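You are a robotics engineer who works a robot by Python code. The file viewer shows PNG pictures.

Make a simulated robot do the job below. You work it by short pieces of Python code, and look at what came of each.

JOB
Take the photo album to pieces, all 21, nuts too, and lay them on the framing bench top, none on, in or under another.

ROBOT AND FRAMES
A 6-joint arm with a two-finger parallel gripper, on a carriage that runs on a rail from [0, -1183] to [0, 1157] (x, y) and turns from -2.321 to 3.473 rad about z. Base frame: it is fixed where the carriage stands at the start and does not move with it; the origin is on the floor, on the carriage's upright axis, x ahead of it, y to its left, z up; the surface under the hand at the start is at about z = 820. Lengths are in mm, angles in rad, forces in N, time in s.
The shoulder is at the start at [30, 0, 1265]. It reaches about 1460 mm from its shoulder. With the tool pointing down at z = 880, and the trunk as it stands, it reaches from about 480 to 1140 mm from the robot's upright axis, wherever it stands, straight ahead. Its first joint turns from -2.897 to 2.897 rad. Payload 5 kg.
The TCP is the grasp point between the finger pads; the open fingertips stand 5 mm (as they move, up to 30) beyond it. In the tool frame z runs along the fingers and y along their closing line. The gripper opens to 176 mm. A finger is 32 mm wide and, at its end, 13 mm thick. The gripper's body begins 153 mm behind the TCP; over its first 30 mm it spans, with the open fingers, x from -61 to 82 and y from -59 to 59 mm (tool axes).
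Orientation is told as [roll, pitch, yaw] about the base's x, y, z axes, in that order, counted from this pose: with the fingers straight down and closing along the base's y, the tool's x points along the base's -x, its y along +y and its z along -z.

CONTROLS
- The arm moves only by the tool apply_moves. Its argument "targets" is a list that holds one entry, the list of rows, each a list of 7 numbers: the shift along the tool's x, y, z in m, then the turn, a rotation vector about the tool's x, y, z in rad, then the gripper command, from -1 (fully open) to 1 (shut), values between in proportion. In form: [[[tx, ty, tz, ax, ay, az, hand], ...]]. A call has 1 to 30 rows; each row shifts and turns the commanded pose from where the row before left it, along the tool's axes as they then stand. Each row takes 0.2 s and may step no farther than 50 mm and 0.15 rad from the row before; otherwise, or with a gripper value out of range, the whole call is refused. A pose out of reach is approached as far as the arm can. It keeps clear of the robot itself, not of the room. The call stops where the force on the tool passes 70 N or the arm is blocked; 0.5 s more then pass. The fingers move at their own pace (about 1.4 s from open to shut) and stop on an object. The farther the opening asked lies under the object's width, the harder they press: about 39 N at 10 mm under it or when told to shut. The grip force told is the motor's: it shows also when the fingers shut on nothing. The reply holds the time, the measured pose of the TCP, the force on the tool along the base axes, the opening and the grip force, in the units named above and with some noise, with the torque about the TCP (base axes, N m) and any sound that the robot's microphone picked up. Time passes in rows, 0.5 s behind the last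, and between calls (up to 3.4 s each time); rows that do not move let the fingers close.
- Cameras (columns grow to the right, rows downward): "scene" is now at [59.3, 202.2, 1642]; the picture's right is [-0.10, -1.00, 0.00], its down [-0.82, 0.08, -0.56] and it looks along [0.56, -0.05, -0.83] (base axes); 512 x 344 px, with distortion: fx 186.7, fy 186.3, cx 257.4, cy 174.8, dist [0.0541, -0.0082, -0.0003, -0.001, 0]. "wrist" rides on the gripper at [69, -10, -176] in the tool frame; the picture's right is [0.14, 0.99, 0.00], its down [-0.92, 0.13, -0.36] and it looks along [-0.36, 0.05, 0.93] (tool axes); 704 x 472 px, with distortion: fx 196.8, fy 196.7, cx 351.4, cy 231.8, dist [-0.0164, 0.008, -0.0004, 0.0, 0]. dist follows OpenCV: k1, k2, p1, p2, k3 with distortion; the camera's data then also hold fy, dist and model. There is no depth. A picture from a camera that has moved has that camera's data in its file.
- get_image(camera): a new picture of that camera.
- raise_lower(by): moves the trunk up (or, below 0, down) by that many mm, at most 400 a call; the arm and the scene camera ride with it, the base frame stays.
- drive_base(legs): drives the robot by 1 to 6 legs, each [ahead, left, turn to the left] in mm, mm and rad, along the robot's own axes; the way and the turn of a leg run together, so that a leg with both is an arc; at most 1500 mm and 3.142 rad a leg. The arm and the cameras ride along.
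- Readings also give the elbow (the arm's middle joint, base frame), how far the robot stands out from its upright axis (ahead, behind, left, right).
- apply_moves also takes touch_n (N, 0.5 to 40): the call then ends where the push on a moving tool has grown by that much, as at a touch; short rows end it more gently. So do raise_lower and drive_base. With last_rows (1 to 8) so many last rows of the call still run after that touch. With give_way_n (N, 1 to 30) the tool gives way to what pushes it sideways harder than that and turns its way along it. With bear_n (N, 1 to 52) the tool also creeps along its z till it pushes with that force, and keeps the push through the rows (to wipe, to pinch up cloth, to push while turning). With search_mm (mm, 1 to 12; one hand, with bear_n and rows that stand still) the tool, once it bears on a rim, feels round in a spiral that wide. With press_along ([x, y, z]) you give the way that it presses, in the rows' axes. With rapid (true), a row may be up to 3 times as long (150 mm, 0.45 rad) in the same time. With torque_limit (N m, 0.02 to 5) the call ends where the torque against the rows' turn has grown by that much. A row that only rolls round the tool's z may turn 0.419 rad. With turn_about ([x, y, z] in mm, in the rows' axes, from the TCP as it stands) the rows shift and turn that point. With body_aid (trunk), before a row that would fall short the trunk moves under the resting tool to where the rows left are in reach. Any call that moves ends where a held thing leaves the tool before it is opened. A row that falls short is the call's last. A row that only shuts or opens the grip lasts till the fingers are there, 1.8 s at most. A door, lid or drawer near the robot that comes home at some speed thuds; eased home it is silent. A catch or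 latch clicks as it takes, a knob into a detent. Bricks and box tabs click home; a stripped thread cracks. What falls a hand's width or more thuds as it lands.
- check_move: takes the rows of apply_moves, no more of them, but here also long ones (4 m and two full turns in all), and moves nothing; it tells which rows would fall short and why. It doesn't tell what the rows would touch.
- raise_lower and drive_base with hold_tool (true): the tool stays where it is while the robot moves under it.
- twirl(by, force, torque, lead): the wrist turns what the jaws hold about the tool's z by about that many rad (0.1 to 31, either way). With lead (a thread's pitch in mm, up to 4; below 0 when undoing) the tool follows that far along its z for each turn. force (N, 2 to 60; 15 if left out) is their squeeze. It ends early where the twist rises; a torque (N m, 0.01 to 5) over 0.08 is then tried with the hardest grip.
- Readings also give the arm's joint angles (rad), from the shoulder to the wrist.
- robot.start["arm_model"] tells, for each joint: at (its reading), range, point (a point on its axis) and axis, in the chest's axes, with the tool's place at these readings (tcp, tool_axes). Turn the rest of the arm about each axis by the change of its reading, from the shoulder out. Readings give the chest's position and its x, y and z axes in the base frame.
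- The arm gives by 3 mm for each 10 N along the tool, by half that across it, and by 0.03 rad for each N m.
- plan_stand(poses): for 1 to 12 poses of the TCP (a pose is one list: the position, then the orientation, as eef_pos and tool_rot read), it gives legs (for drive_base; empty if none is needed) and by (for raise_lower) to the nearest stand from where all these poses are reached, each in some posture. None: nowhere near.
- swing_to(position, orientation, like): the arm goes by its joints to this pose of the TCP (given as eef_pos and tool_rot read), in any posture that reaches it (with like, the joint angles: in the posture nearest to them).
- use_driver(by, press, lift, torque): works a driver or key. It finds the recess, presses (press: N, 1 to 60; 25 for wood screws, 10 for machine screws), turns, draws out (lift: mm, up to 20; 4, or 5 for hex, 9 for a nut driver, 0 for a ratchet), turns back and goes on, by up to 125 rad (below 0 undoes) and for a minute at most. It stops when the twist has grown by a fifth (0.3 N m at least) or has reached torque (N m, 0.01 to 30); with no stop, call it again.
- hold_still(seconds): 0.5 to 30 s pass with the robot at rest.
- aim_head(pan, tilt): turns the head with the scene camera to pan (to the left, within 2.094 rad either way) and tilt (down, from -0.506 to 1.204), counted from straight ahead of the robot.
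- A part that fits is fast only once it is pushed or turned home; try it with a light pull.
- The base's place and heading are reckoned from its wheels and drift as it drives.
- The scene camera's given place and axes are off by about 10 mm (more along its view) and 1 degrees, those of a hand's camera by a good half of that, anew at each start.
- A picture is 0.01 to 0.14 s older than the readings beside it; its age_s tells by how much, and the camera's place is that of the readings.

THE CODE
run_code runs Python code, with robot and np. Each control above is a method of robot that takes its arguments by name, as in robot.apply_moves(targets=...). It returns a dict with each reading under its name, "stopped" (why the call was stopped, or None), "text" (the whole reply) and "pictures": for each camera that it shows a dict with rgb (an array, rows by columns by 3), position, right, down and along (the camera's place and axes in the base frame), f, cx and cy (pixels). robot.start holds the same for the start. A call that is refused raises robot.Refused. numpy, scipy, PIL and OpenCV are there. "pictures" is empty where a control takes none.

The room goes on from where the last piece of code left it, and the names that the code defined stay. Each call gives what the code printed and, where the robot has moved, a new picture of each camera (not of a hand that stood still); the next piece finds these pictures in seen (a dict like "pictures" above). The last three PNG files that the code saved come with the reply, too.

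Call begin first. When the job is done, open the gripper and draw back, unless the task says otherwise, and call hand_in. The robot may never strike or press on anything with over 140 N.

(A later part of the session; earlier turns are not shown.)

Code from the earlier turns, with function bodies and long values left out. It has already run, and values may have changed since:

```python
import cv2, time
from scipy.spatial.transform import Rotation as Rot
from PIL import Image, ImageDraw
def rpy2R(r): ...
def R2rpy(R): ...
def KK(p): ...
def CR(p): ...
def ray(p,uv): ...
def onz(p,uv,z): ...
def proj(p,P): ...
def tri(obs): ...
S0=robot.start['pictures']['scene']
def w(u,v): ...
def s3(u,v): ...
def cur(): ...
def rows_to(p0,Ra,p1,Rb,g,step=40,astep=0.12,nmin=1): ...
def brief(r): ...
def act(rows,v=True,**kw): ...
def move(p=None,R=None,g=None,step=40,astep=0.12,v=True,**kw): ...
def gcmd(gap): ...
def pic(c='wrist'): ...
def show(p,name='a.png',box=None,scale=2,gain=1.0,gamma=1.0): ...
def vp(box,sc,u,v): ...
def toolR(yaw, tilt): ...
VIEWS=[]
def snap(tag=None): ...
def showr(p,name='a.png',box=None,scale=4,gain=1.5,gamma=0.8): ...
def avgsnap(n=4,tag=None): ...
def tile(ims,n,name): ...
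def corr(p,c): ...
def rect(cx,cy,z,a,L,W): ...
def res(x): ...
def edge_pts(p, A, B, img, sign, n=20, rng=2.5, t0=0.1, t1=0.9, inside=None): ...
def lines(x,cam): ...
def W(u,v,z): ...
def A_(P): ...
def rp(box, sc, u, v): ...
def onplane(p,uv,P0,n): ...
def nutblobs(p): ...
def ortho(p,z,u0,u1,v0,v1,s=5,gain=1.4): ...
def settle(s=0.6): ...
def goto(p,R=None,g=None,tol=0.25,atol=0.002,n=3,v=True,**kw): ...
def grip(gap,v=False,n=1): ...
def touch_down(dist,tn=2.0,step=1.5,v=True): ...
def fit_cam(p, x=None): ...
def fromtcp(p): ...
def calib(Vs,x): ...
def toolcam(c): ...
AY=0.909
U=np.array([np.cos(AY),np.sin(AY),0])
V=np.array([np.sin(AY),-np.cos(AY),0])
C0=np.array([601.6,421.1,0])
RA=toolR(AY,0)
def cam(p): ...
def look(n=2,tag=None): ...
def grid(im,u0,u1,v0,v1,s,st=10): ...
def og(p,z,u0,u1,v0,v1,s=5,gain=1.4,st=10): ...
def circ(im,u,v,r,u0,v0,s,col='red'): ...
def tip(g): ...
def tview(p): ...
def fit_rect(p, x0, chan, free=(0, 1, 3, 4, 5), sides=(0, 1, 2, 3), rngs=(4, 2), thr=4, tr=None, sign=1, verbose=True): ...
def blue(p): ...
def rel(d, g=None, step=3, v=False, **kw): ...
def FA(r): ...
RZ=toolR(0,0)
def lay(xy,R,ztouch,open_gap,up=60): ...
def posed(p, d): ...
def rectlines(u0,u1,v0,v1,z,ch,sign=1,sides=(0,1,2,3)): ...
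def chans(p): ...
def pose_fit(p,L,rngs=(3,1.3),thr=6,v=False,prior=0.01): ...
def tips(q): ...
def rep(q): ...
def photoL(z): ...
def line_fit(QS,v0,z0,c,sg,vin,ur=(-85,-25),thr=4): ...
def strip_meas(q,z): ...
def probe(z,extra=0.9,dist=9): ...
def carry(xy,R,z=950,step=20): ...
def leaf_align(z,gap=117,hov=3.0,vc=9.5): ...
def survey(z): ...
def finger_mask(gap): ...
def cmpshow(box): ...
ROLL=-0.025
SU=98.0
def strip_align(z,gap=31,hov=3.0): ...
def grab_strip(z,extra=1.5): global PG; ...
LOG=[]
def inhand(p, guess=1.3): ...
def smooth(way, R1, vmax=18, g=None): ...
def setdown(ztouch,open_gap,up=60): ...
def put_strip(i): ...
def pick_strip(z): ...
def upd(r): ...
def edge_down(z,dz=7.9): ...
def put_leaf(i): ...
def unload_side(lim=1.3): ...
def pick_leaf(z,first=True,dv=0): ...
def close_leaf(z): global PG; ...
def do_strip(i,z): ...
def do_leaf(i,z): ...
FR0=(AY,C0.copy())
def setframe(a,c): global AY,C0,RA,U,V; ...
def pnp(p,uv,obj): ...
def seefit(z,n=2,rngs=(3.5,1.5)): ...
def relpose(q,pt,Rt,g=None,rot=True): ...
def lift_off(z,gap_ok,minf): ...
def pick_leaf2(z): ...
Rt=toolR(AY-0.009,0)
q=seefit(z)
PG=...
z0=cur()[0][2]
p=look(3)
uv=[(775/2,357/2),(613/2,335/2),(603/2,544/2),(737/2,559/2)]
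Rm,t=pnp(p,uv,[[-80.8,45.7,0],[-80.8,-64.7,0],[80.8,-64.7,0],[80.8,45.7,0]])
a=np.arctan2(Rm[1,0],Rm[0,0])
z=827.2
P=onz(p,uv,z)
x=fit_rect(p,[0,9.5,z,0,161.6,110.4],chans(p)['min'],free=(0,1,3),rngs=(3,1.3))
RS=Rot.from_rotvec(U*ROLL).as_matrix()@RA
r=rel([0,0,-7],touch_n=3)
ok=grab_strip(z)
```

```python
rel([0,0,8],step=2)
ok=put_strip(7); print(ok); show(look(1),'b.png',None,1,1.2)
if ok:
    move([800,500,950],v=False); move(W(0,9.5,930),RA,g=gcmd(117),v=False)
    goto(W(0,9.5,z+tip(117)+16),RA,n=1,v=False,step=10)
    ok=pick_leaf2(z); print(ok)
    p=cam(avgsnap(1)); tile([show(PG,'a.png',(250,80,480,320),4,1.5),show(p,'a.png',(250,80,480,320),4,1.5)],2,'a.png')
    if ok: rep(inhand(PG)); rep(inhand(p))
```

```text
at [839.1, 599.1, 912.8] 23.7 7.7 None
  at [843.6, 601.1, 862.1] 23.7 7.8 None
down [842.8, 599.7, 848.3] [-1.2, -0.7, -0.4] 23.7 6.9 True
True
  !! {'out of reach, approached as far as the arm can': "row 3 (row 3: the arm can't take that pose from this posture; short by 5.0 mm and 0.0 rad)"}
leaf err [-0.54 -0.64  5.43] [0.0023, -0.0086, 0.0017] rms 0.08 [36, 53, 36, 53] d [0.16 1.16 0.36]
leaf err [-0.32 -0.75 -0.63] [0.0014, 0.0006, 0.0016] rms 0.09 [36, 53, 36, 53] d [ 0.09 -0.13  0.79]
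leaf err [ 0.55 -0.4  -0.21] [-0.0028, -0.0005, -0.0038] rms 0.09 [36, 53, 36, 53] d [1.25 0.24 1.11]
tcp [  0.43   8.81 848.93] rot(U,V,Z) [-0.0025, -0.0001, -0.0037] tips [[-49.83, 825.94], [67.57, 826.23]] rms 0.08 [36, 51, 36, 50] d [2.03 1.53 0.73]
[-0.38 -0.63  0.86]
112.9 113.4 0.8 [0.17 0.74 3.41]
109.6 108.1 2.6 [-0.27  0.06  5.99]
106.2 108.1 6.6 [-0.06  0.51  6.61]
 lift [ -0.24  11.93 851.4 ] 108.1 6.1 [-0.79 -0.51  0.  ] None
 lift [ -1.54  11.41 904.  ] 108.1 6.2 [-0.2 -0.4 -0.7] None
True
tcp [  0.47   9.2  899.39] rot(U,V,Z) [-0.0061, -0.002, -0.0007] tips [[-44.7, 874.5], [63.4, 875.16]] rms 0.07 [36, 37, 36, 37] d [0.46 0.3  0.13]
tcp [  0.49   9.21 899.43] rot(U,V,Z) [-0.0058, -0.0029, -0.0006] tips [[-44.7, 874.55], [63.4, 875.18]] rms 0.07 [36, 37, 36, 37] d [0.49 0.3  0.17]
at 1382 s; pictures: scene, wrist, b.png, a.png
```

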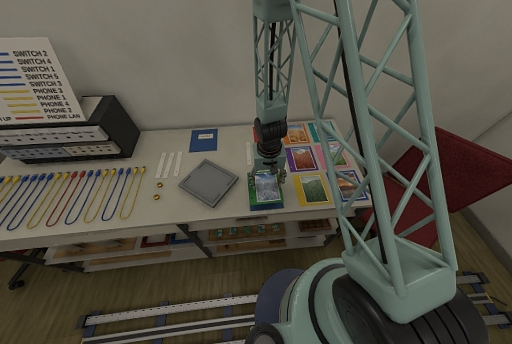

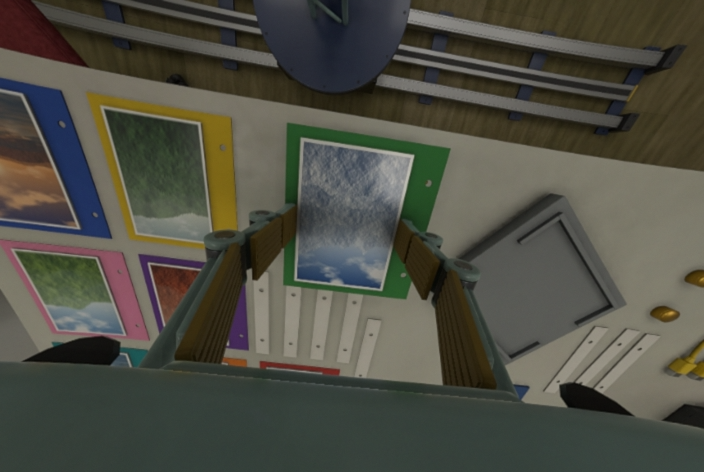

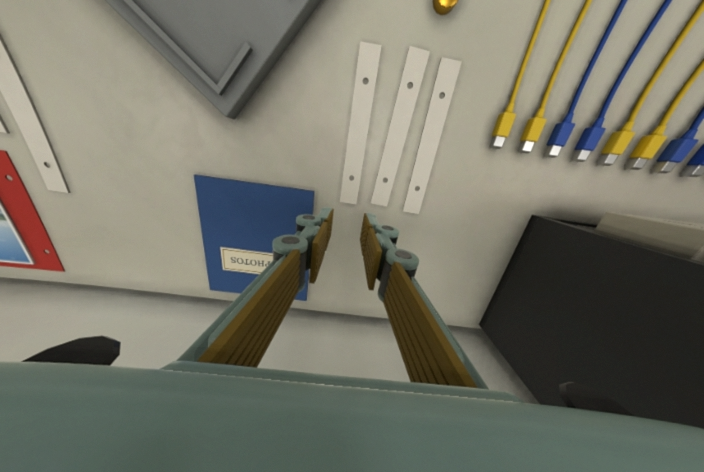

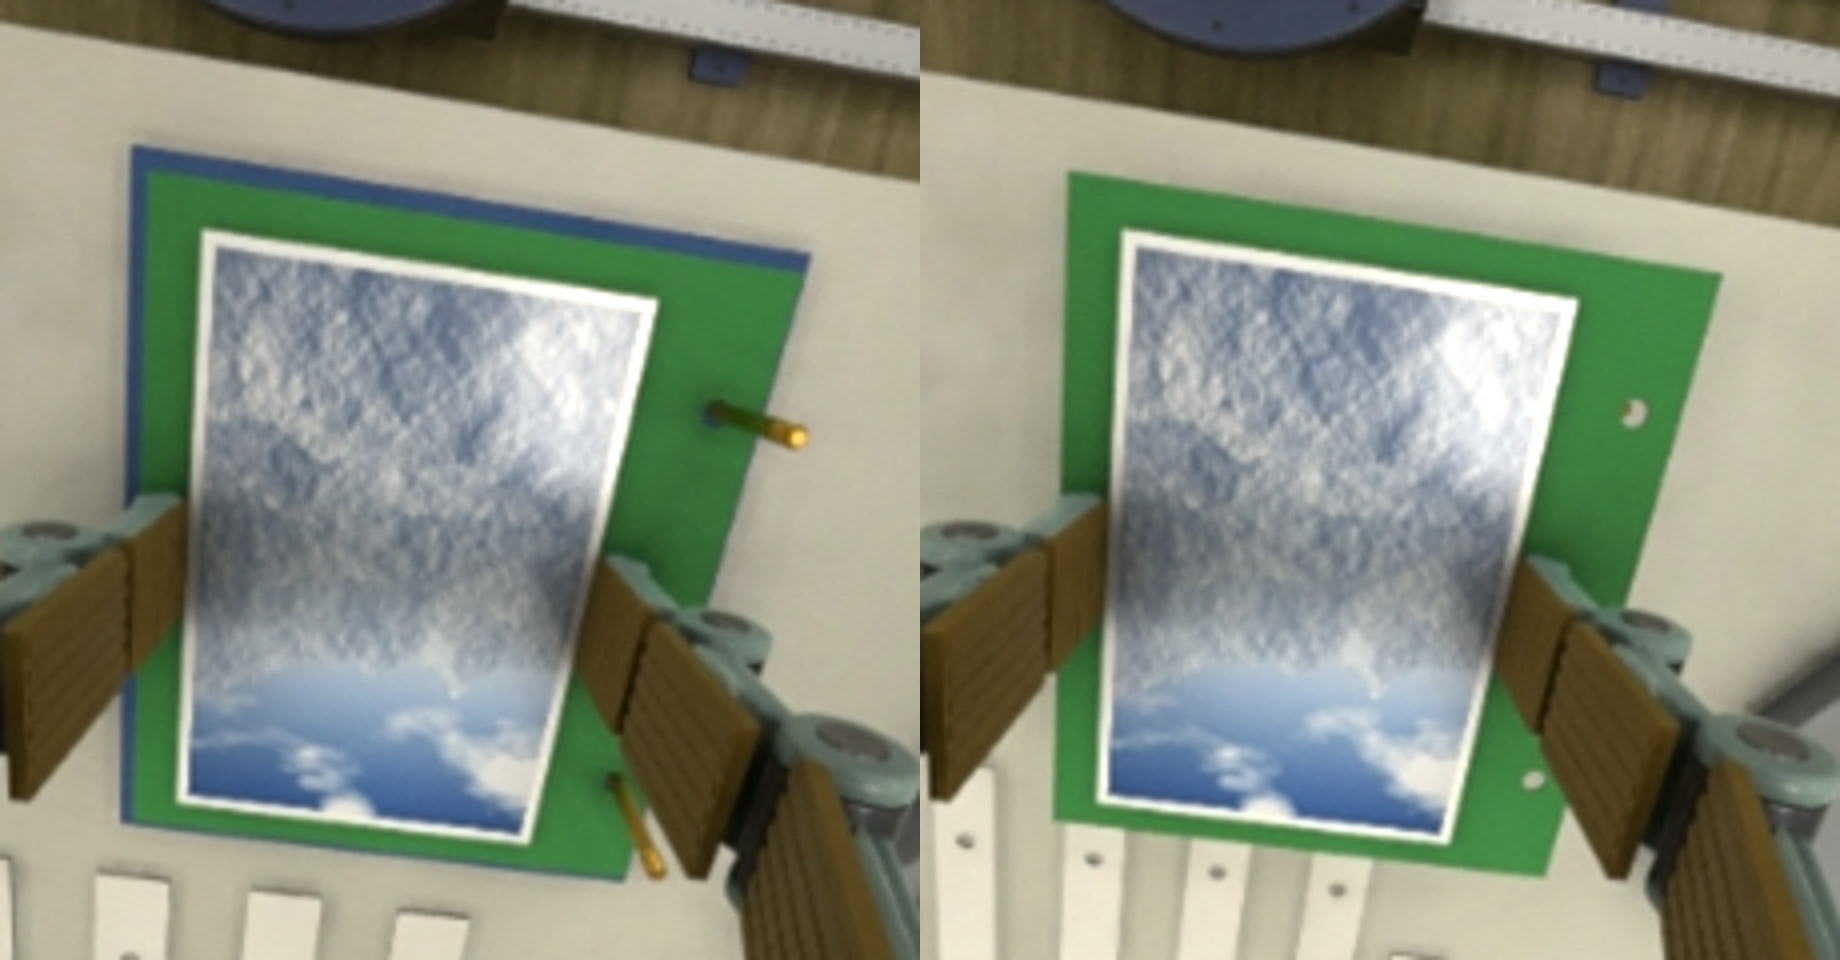

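```python
for v in VIEWS[-12:]: print(v['tag'],v['tcp'],v['gap'])
pb=cam([v for v in VIEWS[-14:] if v['tcp'][1]>580][-1])
print(onz(pb,[(48,190),(68,193),(0,30),(8,152),(65,270),(195,175),(211,290),(314,190)],822.5))
pn=cam(VIEWS[-1]); print(onz(pn,[(367,319),(381,320),(356,375),(349,295),(338,361),(349,362)],822.5))
```

```text
None [614.2 214.  862.4] 31.3
None [611.  210.1 858.5] 31.3
None [611.  210.2 854.3] 30.7
None [611.5 208.1 854.5] 23.7
None [610.6 209.9 906.7] 23.7
None [845.5 601.6 916.9] 32.9
None [515.6 133.9 856.7] 117.5
None [515.9 135.3 850.2] 117.4
None [515.6 134.6 850.3] 117.4
None [514.7 133.4 848.2] 117.4
None [515.6 134.3 850.4] 108.1
None [514.8 132.3 904. ] 108.1
[[ 877.25  191.45  822.5 ]
 [ 877.69  214.94  822.5 ]
 [ 709.8   220.85  822.5 ]
 [ 833.72  166.87  822.5 ]
 [1009.13  165.98  822.5 ]
 [ 827.44  390.09  822.5 ]
 [1017.38  390.92  822.5 ]
 [ 824.93  551.52  822.5 ]]
[[701.22 192.92 822.5 ]
 [700.05 217.52 822.5 ]
 [849.9  197.09 822.5 ]
 [654.78 154.61 822.5 ]
 [814.02 156.09 822.5 ]
 [813.85 177.6  822.5 ]]
at 1382 s; pictures: none, as the robot has not moved
```

```python
rel([0,0,5],step=2); z0=cur()[0][2]; zt=821.5+tip(107.6)
r=smooth([[760,160,z0],[915,280,zt+30],[926,293,zt+10]],RZ,vmax=28)
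p=look(1)
def world(p,x0,x1,y0,y1,z,s=3):
    yy,xx=np.meshgrid(np.arange(y1,y0,-1/s),np.arange(x1,x0,-1/s))
    uv=proj(p,np.c_[xx.ravel(),yy.ravel(),np.full(xx.size,z)]).reshape(*xx.shape,2).astype(np.float32)
    im=Image.fromarray(np.clip(cv2.remap(p['rgb'].astype(np.float32),uv[...,0],uv[...,1],cv2.INTER_CUBIC)*1.3,0,255).astype(np.uint8)); d=ImageDraw.Draw(im)
    for y in range(int(np.ceil(y0/20))*20,int(y1),20): d.line((s*(y1-y),0,s*(y1-y),8),fill='red'); d.text((s*(y1-y)+2,8),str(y),fill='red')
    for x in range(int(np.ceil(x0/20))*20,int(x1),20): d.line((0,s*(x1-x),8,s*(x1-x)),fill='red'); d.text((10,s*(x1-x)-5),str(x),fill='red')
    return im
world(p,780,1050,140,440,822.5,4).save('a.png'); rep(inhand(p))
ph=dict(p); print('leaf corners', [(p['tcp']+p['R']@[sx*91,sy,tip(108)]).round(1).tolist() for sx in (1,-1) for sy in (-68.5,89.5)])
```

```text
at [925.6, 293.4, 854.9] 108.1 6.1 None
tcp [  0.5    9.23 899.49] rot(U,V,Z) [-0.0054, -0.0028, -0.0006] tips [[-44.69, 874.63], [63.41, 875.22]] rms 0.07 [36, 37, 36, 37] d [0.5  0.28 0.23]
leaf corners [[834.6, 225.0, 829.9], [834.7, 383.0, 830.4], [1016.6, 224.8, 830.1], [1016.7, 382.8, 830.6]]
at 1388 s; pictures: scene, wrist, a.png
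```

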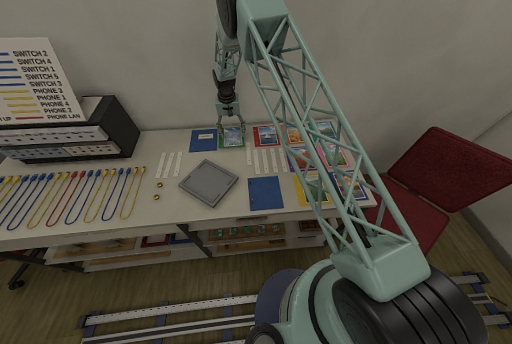

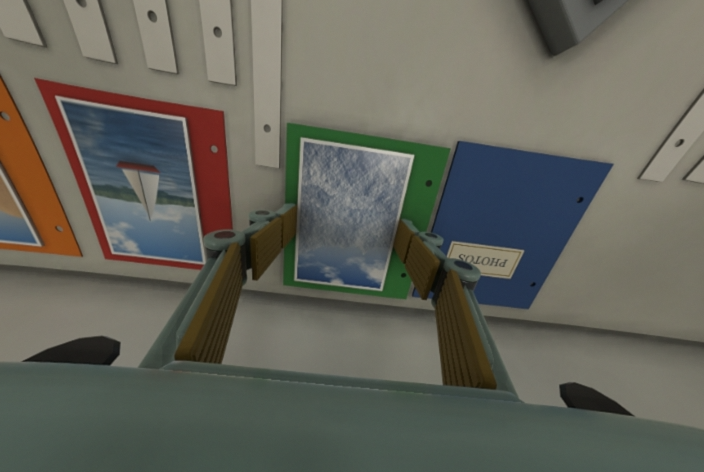

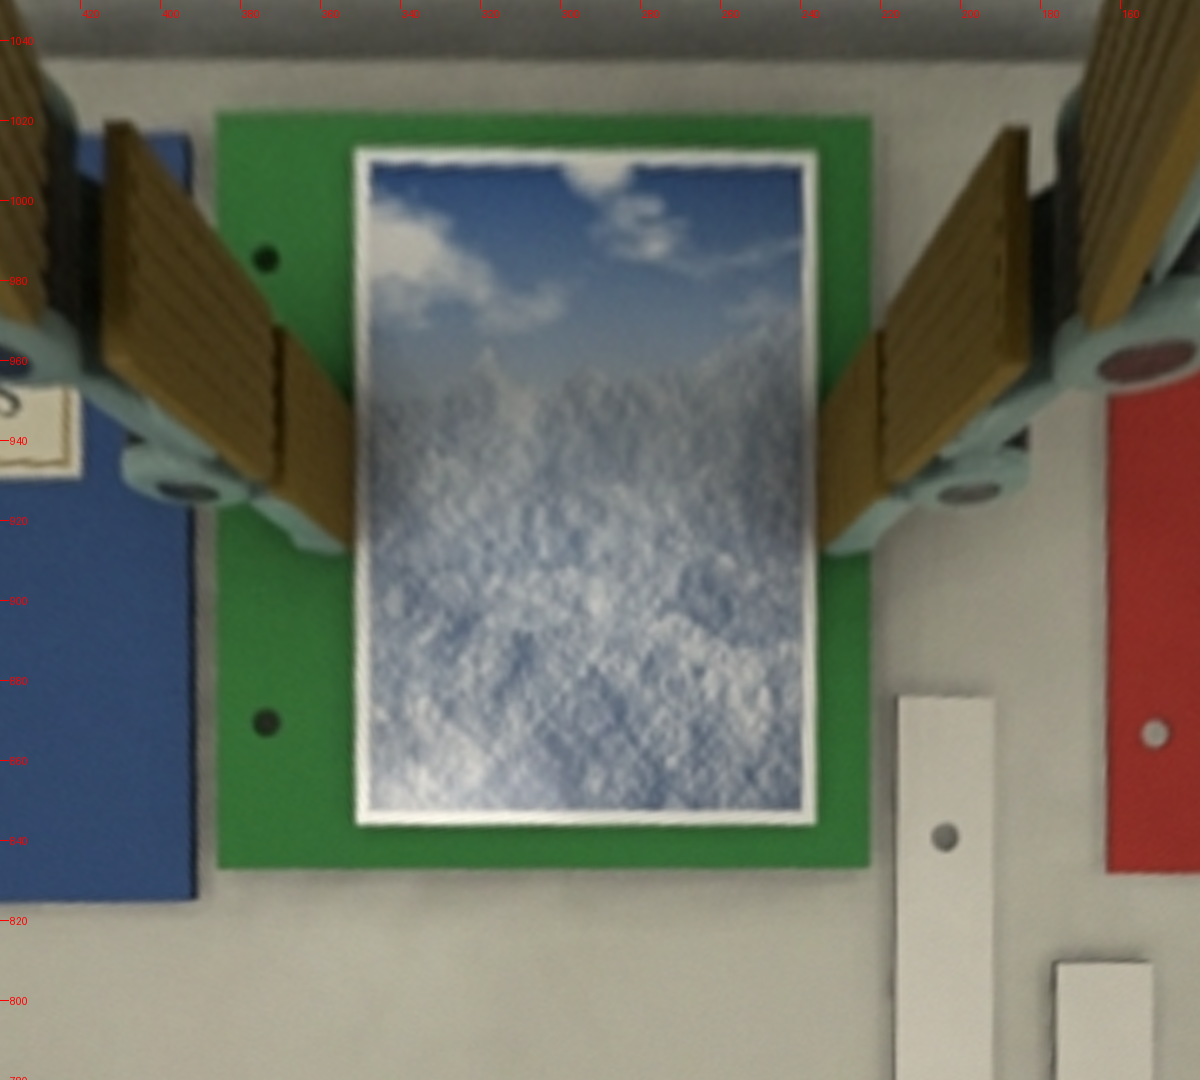

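```python
setdown(zt,118,up=100)
p=look(2); world(p,780,1050,100,580,822.5,2.5).save('b.png')
move([700,200,990],RZ,g=-1,v=False)
move([540,150,930],RZ,v=False)
p=look(3); world(p,400,660,20,290,823,4).save('a.png')
```

```text
down [925.6, 292.8, 846.3] [-0.8, 0.3, -0.3] 108.1 6.1 True
at 1398 s; pictures: scene, wrist, b.png, a.png
```

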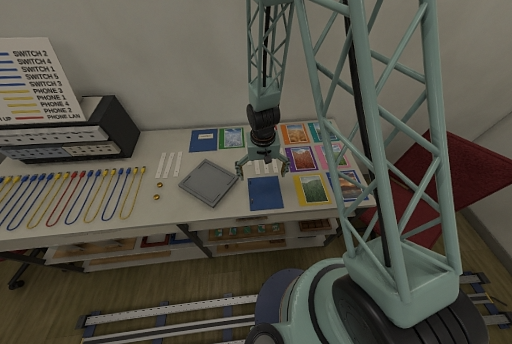

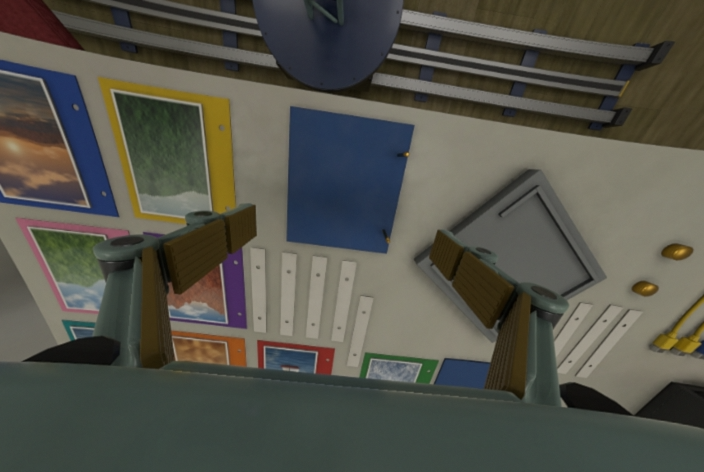

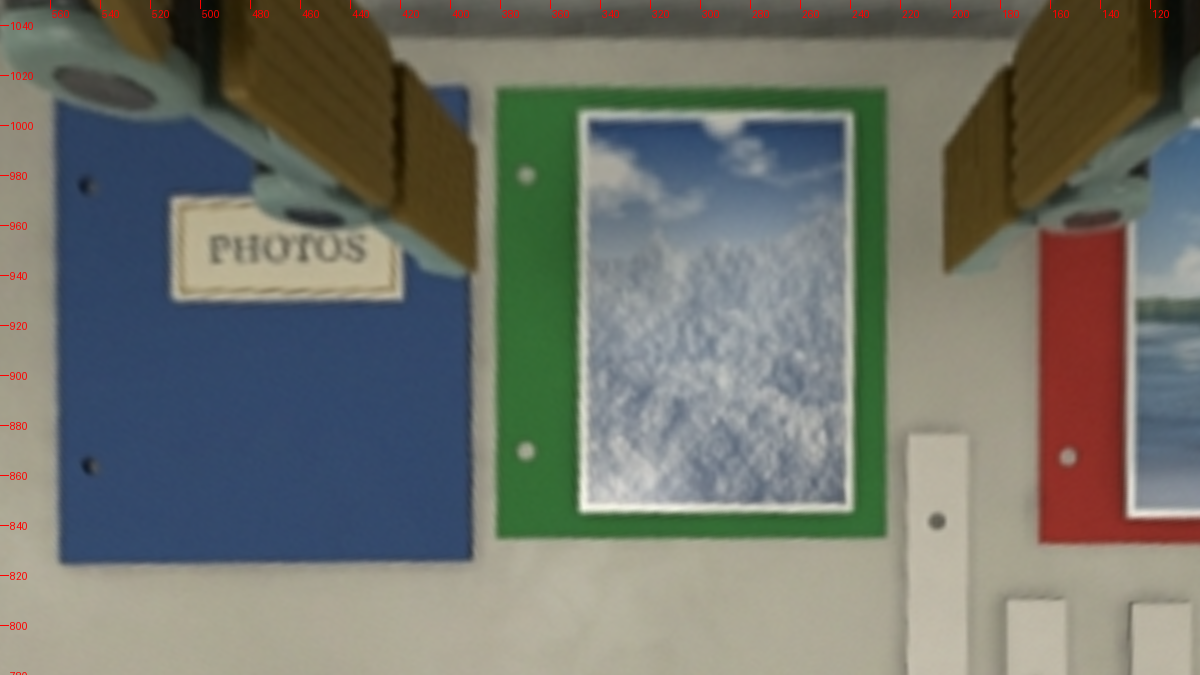

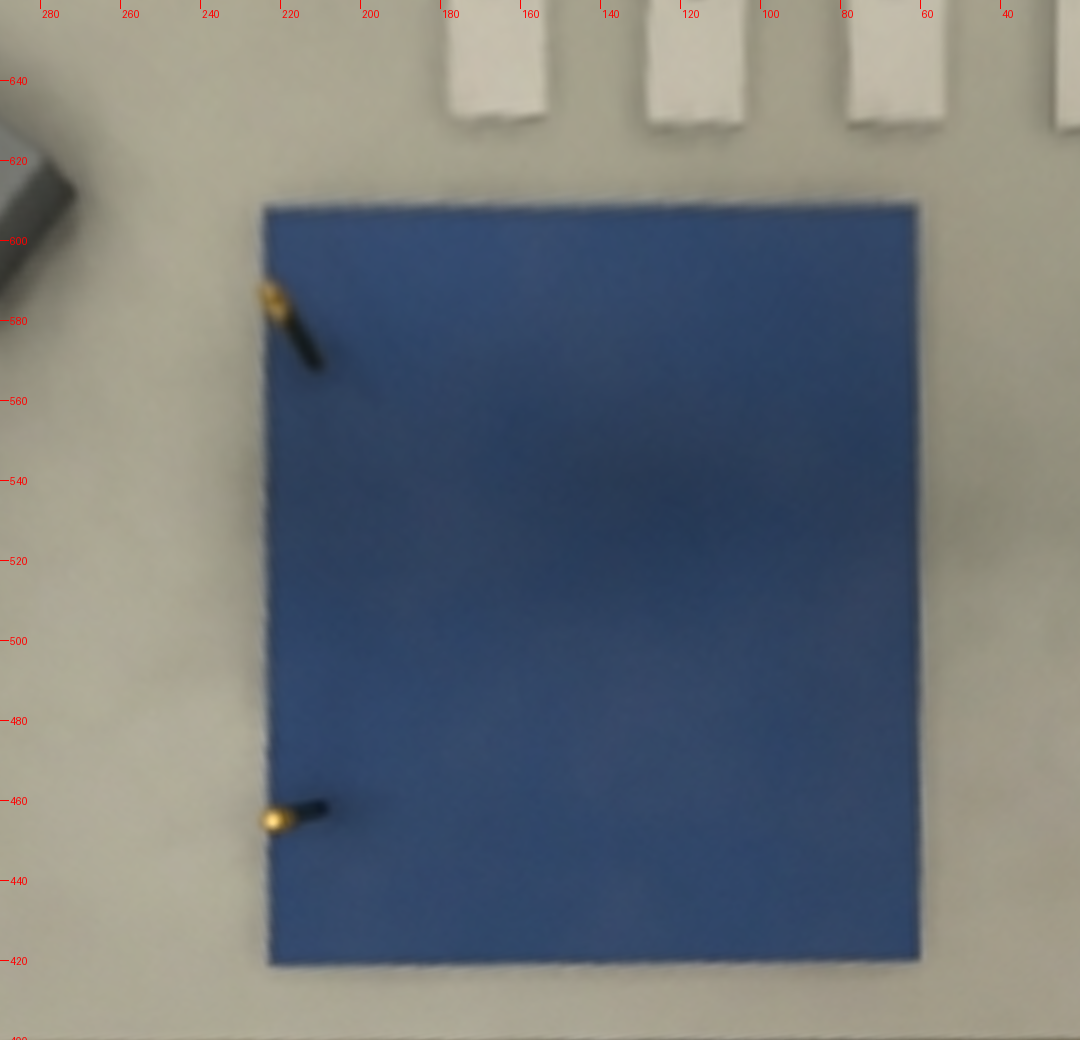

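```python
setframe(*FR0)
move(W(20,0,950),RA,v=False); goto(W(20,0,920),RA,n=0)
p=look(3)
ims=[og(p,841,-135,135,-125,125,3.5,1.6), og(cam(VIEWS[9]),841,-135,135,-125,125,3.5,1.6)]
tile(ims,2,'a.png')
for q in (p,cam(VIEWS[9]),cam(VIEWS[4]),cam(VIEWS[0])):
    fit_rect(q,[0,-1,841,0,232,206],chans(q)['lum'],sign=-1,sides=(0,1,3),free=(0,1,3,5),tr={1:[(0.04,0.4)],3:[(0.6,0.96)]},thr=2,rngs=(3,1.5))
```

```text
t 1401.6 pos [612.8, 438.8, 921.0] rot [-0.001, -0.011, 0.907] F [-0.2, 0.3, 0.1] T [0.01, 0.01, 0.05] gap 176.0 ff 0.0 stop None
rect [0.075, -0.878, 841.0, -0.001, 232.0, 207.478] rms 0.34 [(0, 15), (1, 8), (3, 8)]
rect [-1.131, -0.017, 841.0, 0.003, 232.0, 206.033] rms 0.40 [(0, 20), (1, 8), (3, 8)]
rect [-0.078, -1.6, 841.0, -0.001, 232.0, 206.292] rms 0.32 [(0, 21), (1, 8), (3, 8)]
rect [-0.759, -0.473, 841.0, 0.001, 232.0, 207.342] rms 0.13 [(0, 21), (1, 8), (3, 8)]
at 1402 s; pictures: scene, wrist, a.png
```

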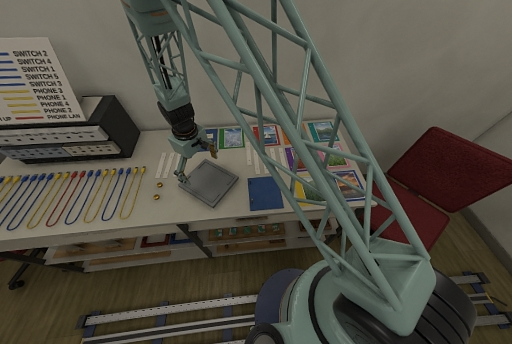

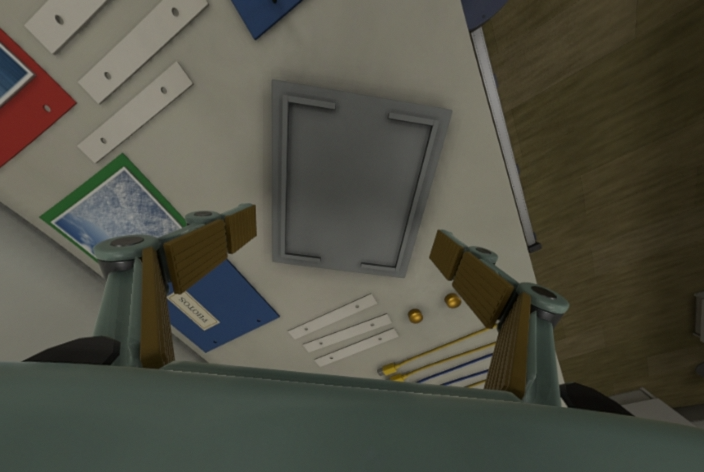

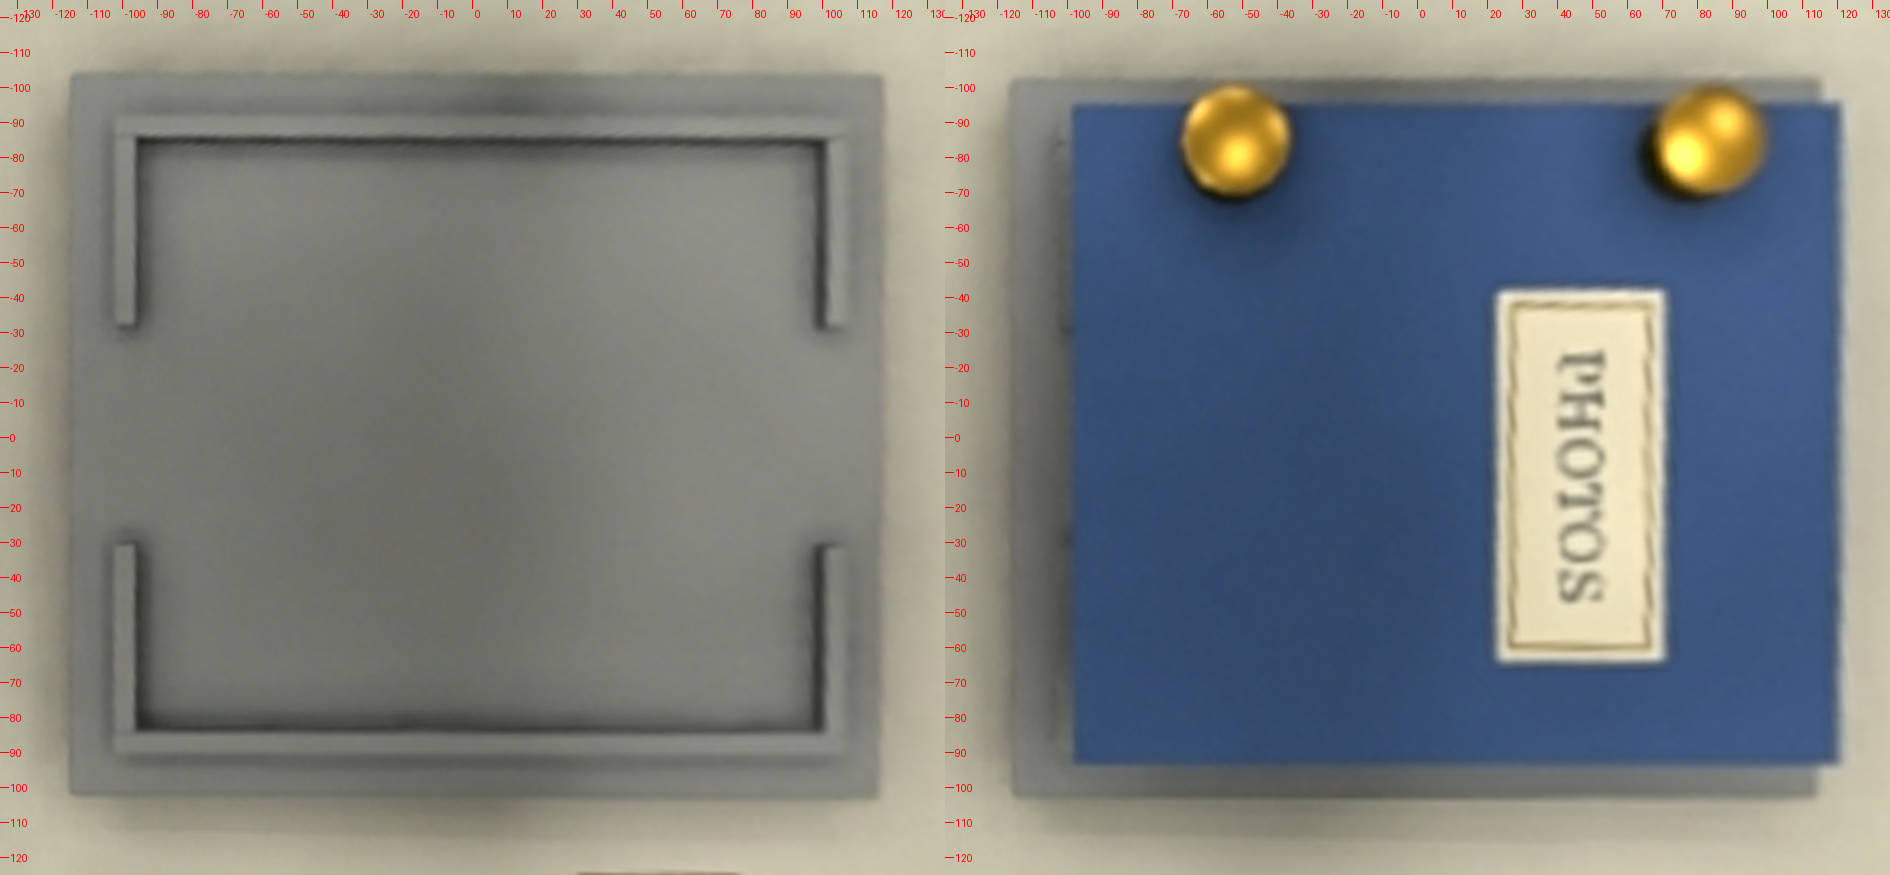

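```python
P0=p
move(W(-142,0,940),RA,g=gcmd(4),v=False); goto(W(-142,0,880),RA,n=1,step=15)
r=rel([0,0,-25],step=3,touch_n=3,v=True)
r=rel(U*14,step=1.0,touch_n=2.5,v=True); u0=A_(r['eef_pos'])[0]; print(u0)
if r['stopped']:
    for i in range(5):
        r=rel(U*1.0); r=settle(); f=FA(r); print(A_(r['eef_pos']),f)
        if abs(f[0])>9: break
rel(-U*10); rel([0,0,85],step=15)
move(W(20,0,950),RA,g=-1,v=False); goto(W(20,0,920),RA,n=0)
p=look(3)
for q in (P0,p):
    fit_rect(q,[0,-1,841,0,232,206],chans(q)['lum'],sign=-1,sides=(0,1,2,3),free=(0,1,3,4,5),tr={1:[(0.04,0.4)],3:[(0.6,0.96)]},thr=2,rngs=(4,1.5))
tile([og(q,841,-135,135,-125,125,3,1.6) for q in (P0,p)],2,'a.png')
```

```text
t 1406.7 pos [513.5, 309.5, 879.9] rot [-0.002, 0.002, 0.909] F [0.2, -0.5, -0.4] T [0.05, 0.01, 0.02] gap 4.9 ff 0.0 stop None
t 1409.1 pos [513.7, 310.2, 853.8] rot [-0.002, 0.002, 0.909] F [-0.1, 0.3, -0.1] T [-0.03, 0.03, 0.01] gap 4.9 ff 0.0 stop None
t 1412.4 pos [520.7, 318.6, 855.7] rot [-0.002, 0.002, 0.909] F [-1.4, 0.5, -1.4] T [-0.02, -0.01, 0.04] gap 4.9 ff 0.2 stop stopped in row 14: the force on the tool changed by as much as was asked; the commanded pose now lies on the row's line, as far along as the tool got
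-130.57706107684598
[-130.56   -0.97  855.5 ] [-3.75  0.85  1.43]
[-129.32   -2.31  855.6 ] [-3.57 -0.53  0.49]
[-129.69   -1.65  855.5 ] [-7.23 -0.49  1.23]
[-129.6    -1.85  855.5 ] [-6.83 -1.22  1.17]
[-128.6    -1.87  855.2 ] [-8.41 -0.32  1.23]
t 1423.7 pos [611.6, 437.3, 920.5] rot [0.002, 0.005, 0.907] F [-1.1, -0.9, -0.7] T [0.01, -0.01, 0.02] gap 175.5 ff 0.1 stop None
rect [0.778, -0.726, 841.0, -0.003, 233.384, 207.448] rms 0.29 [(0, 15), (1, 8), (2, 21), (3, 8)]
rect [2.249, -1.403, 841.0, -0.004, 232.803, 206.908] rms 0.28 [(0, 17), (1, 8), (2, 21), (3, 8)]
at 1424 s; pictures: scene, wrist, a.png
```

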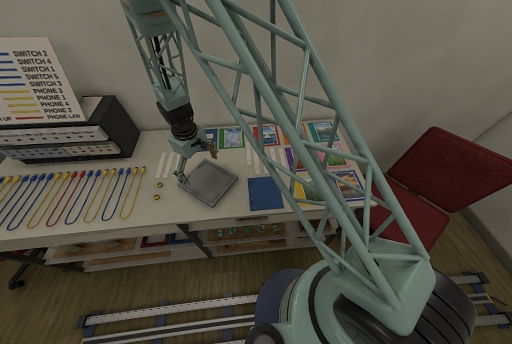

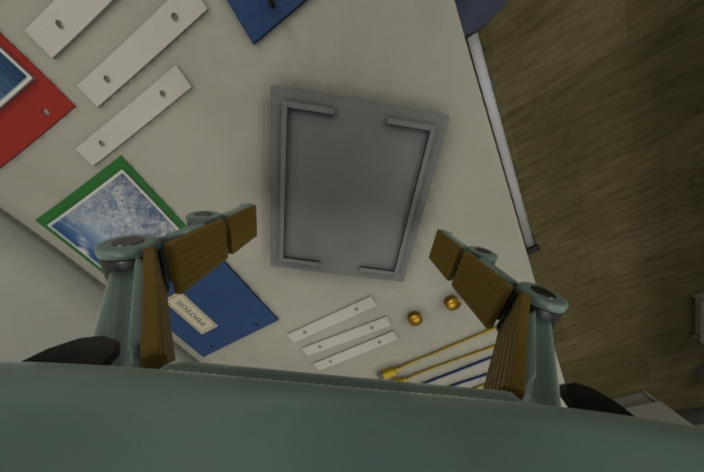

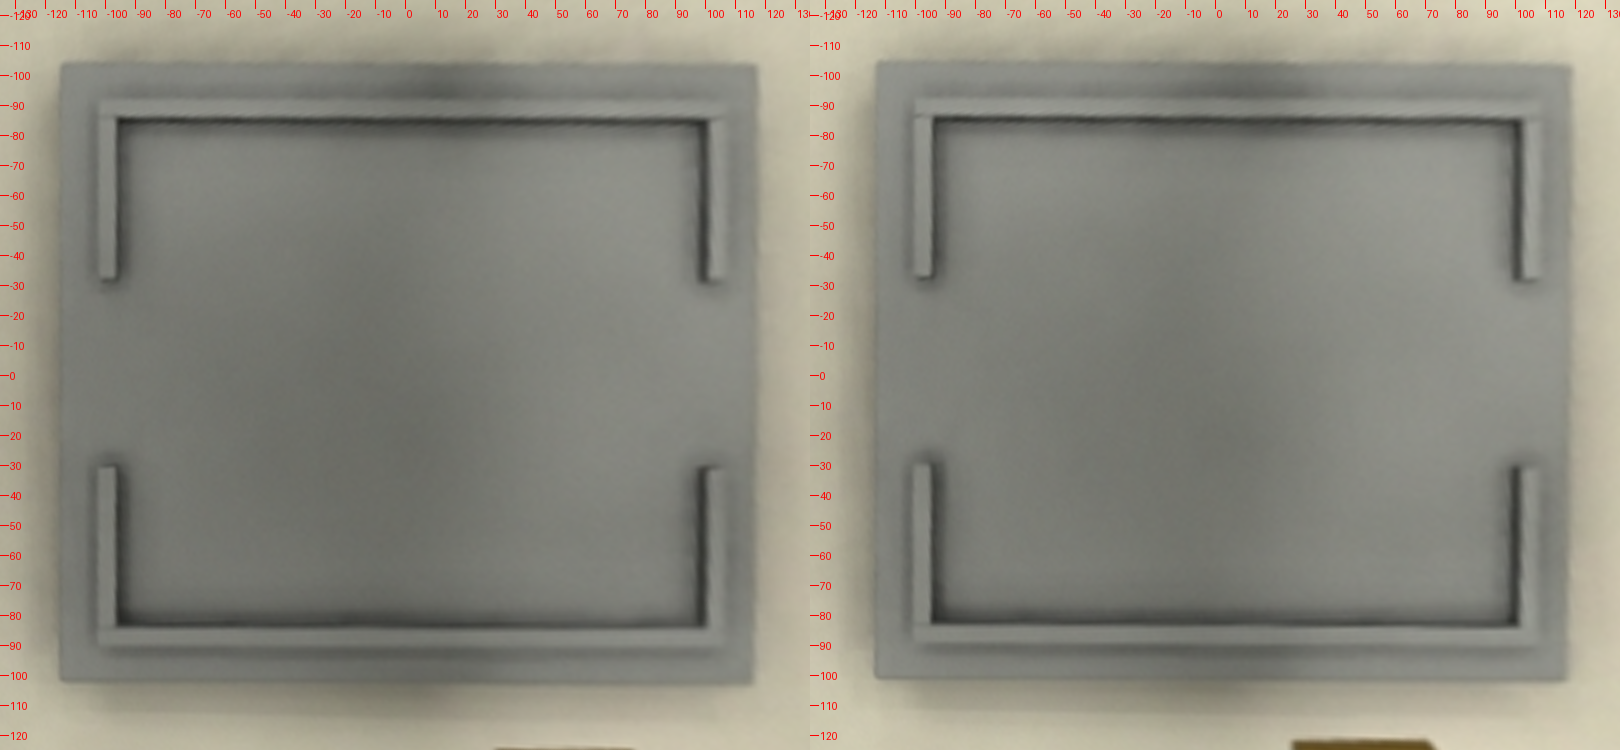

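```python
def shift(z,u0,u1,v0,v1):
    a,b=[np.float32(np.array(ortho(q,z,u0,u1,v0,v1,3,1).convert('L'))) for q in (P0,p)]
    M=np.eye(2,3,dtype=np.float32); _,M=cv2.findTransformECC(a,b,M,cv2.MOTION_TRANSLATION,(3,100,1e-6)); return M[:,2]/3
print('tray -U',shift(843,-125,-80,-110,110),'tray +U',shift(843,85,125,-110,60))
print('strips right',shift(822.5,-160,-40,135,260),'back cover',shift(824,-200,-140,80,150),'nuts',shift(828,140,230,-230,-120),'strips left',shift(822.5,170,300,-130,60))
```

```text
tray -U [ 1.81 -0.66] tray +U [ 1.24 -0.02]
strips right [-0.38 -0.23] back cover [-1.58 -0.01] nuts [-2.54 -0.06] strips left [-2.18 -0.28]
at 1424 s; pictures: none, as the robot has not moved
```

```python
move([780,440,980],toolR(0,0.2),v=False)
tg=np.array([930,450,890.]); R=toolR(0,1.05)
c=robot.check_move(targets=[rows_to(*cur(),tg,R,-1)])['text']; print(c)
if 'every row' in c:
    move([900,450,940],toolR(0,0.8),step=20,astep=0.08,v=False); move(tg,R,step=8,astep=0.05,touch_n=4)
    p=look(4); showr(p,'a.png',(180,60,520,240),5,1.7,0.85)
    move([850,450,980],toolR(0,0.4),step=20,astep=0.08,v=False)
PS=[]
for y in (500,150,-170):
    move([770,y,1060],toolR(0,0),v=False); PS.append(look(3))
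ims=[world(PS[0],380,1060,300,800,822,1.5),world(PS[1],380,1060,-20,300,822,1.5),world(PS[2],380,1060,-420,-20,822,1.5)]
T=Image.new('RGB',(sum(i.width for i in ims),ims[0].height)); x=0
for i in ims: T.paste(i,(x,0)); x+=i.width
T.save('b.png')
```

```text
every row is in reach
t 1431.4 pos [927.4, 448.1, 891.6] rot [-0.003, -1.061, 0.005] F [0.6, -0.6, -0.2] T [-0.02, 0.06, -0.02] gap 175.5 ff 0.1 stop None
at 1443 s; pictures: scene, wrist, a.png, b.png
```

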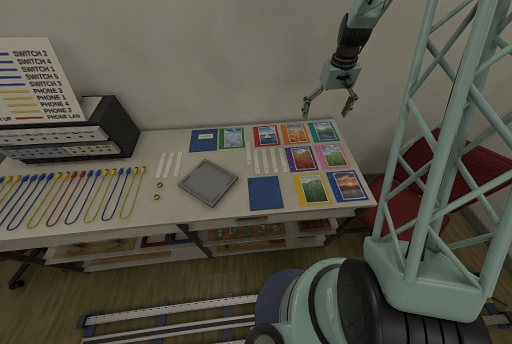

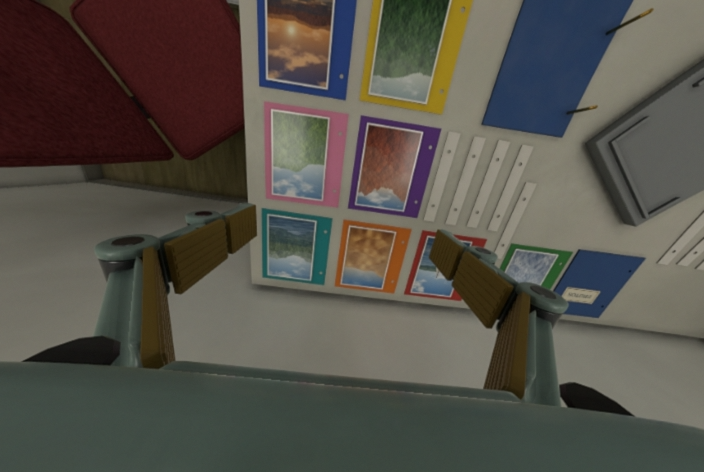

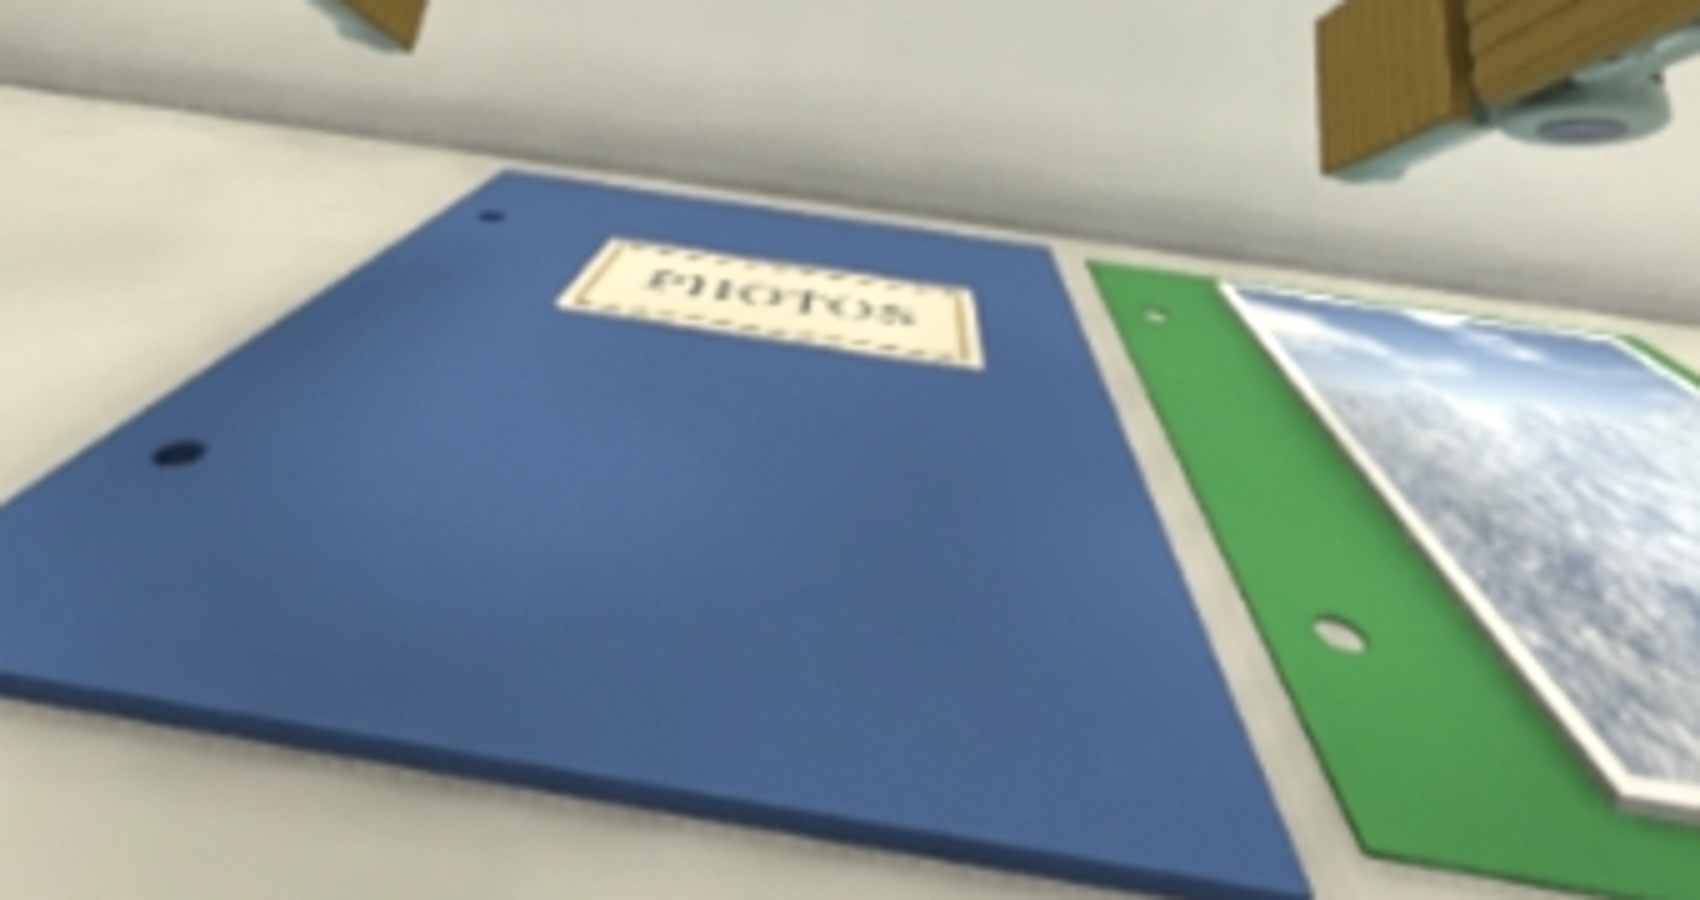

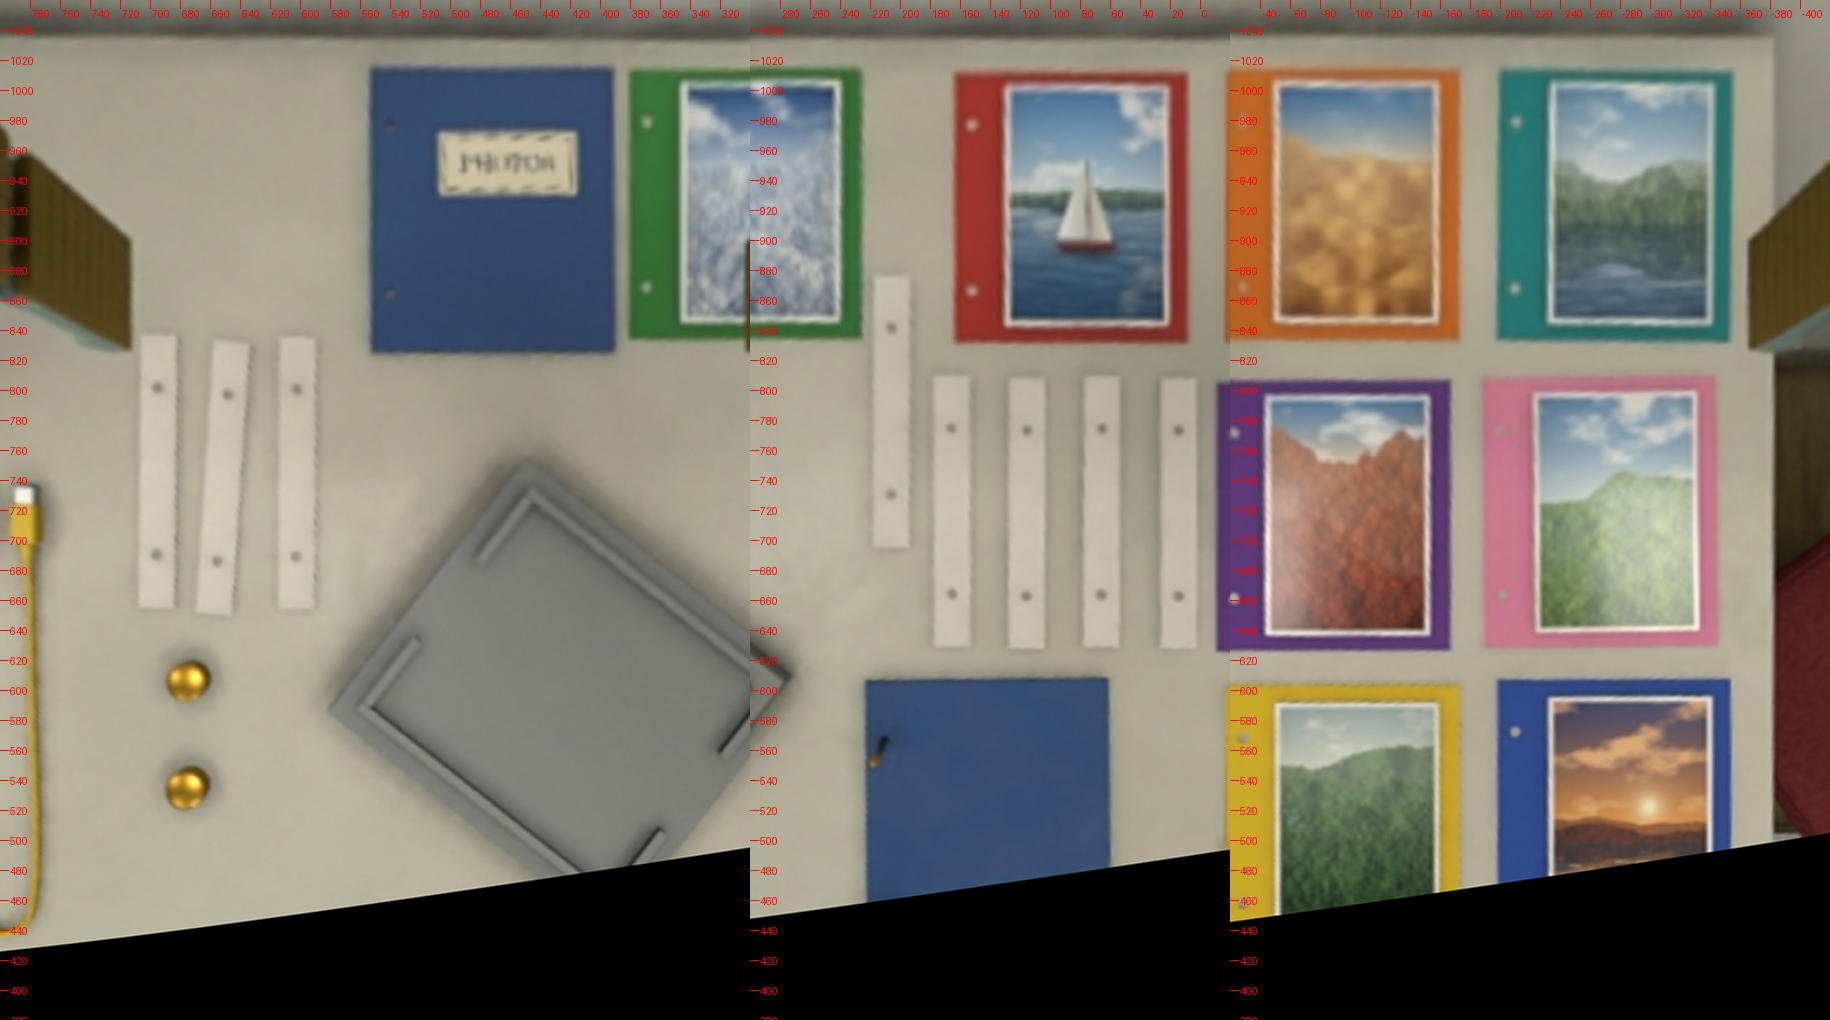

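```python
move([667,-152,1175],RZ,g=-1); settle(2)
s=pic('scene')
tile([show(S0,'a.png',(0,30,512,270),3,1.3),show(s,'a.png',(0,30,512,270),3,1.3)],1,'a.png')
print(max(np.linalg.norm(r['force']) for r in LOG if 'force' in r))
```

```text
t 1445.3 pos [665.6, -152.7, 1173.5] rot [0.002, 0.002, 0.002] F [-0.3, 0.1, 0.1] T [0.06, -0.05, 0.0] gap 175.5 ff 0.0 stop None
8.92524509467387
at 1447 s; pictures: scene, wrist, a.png
```

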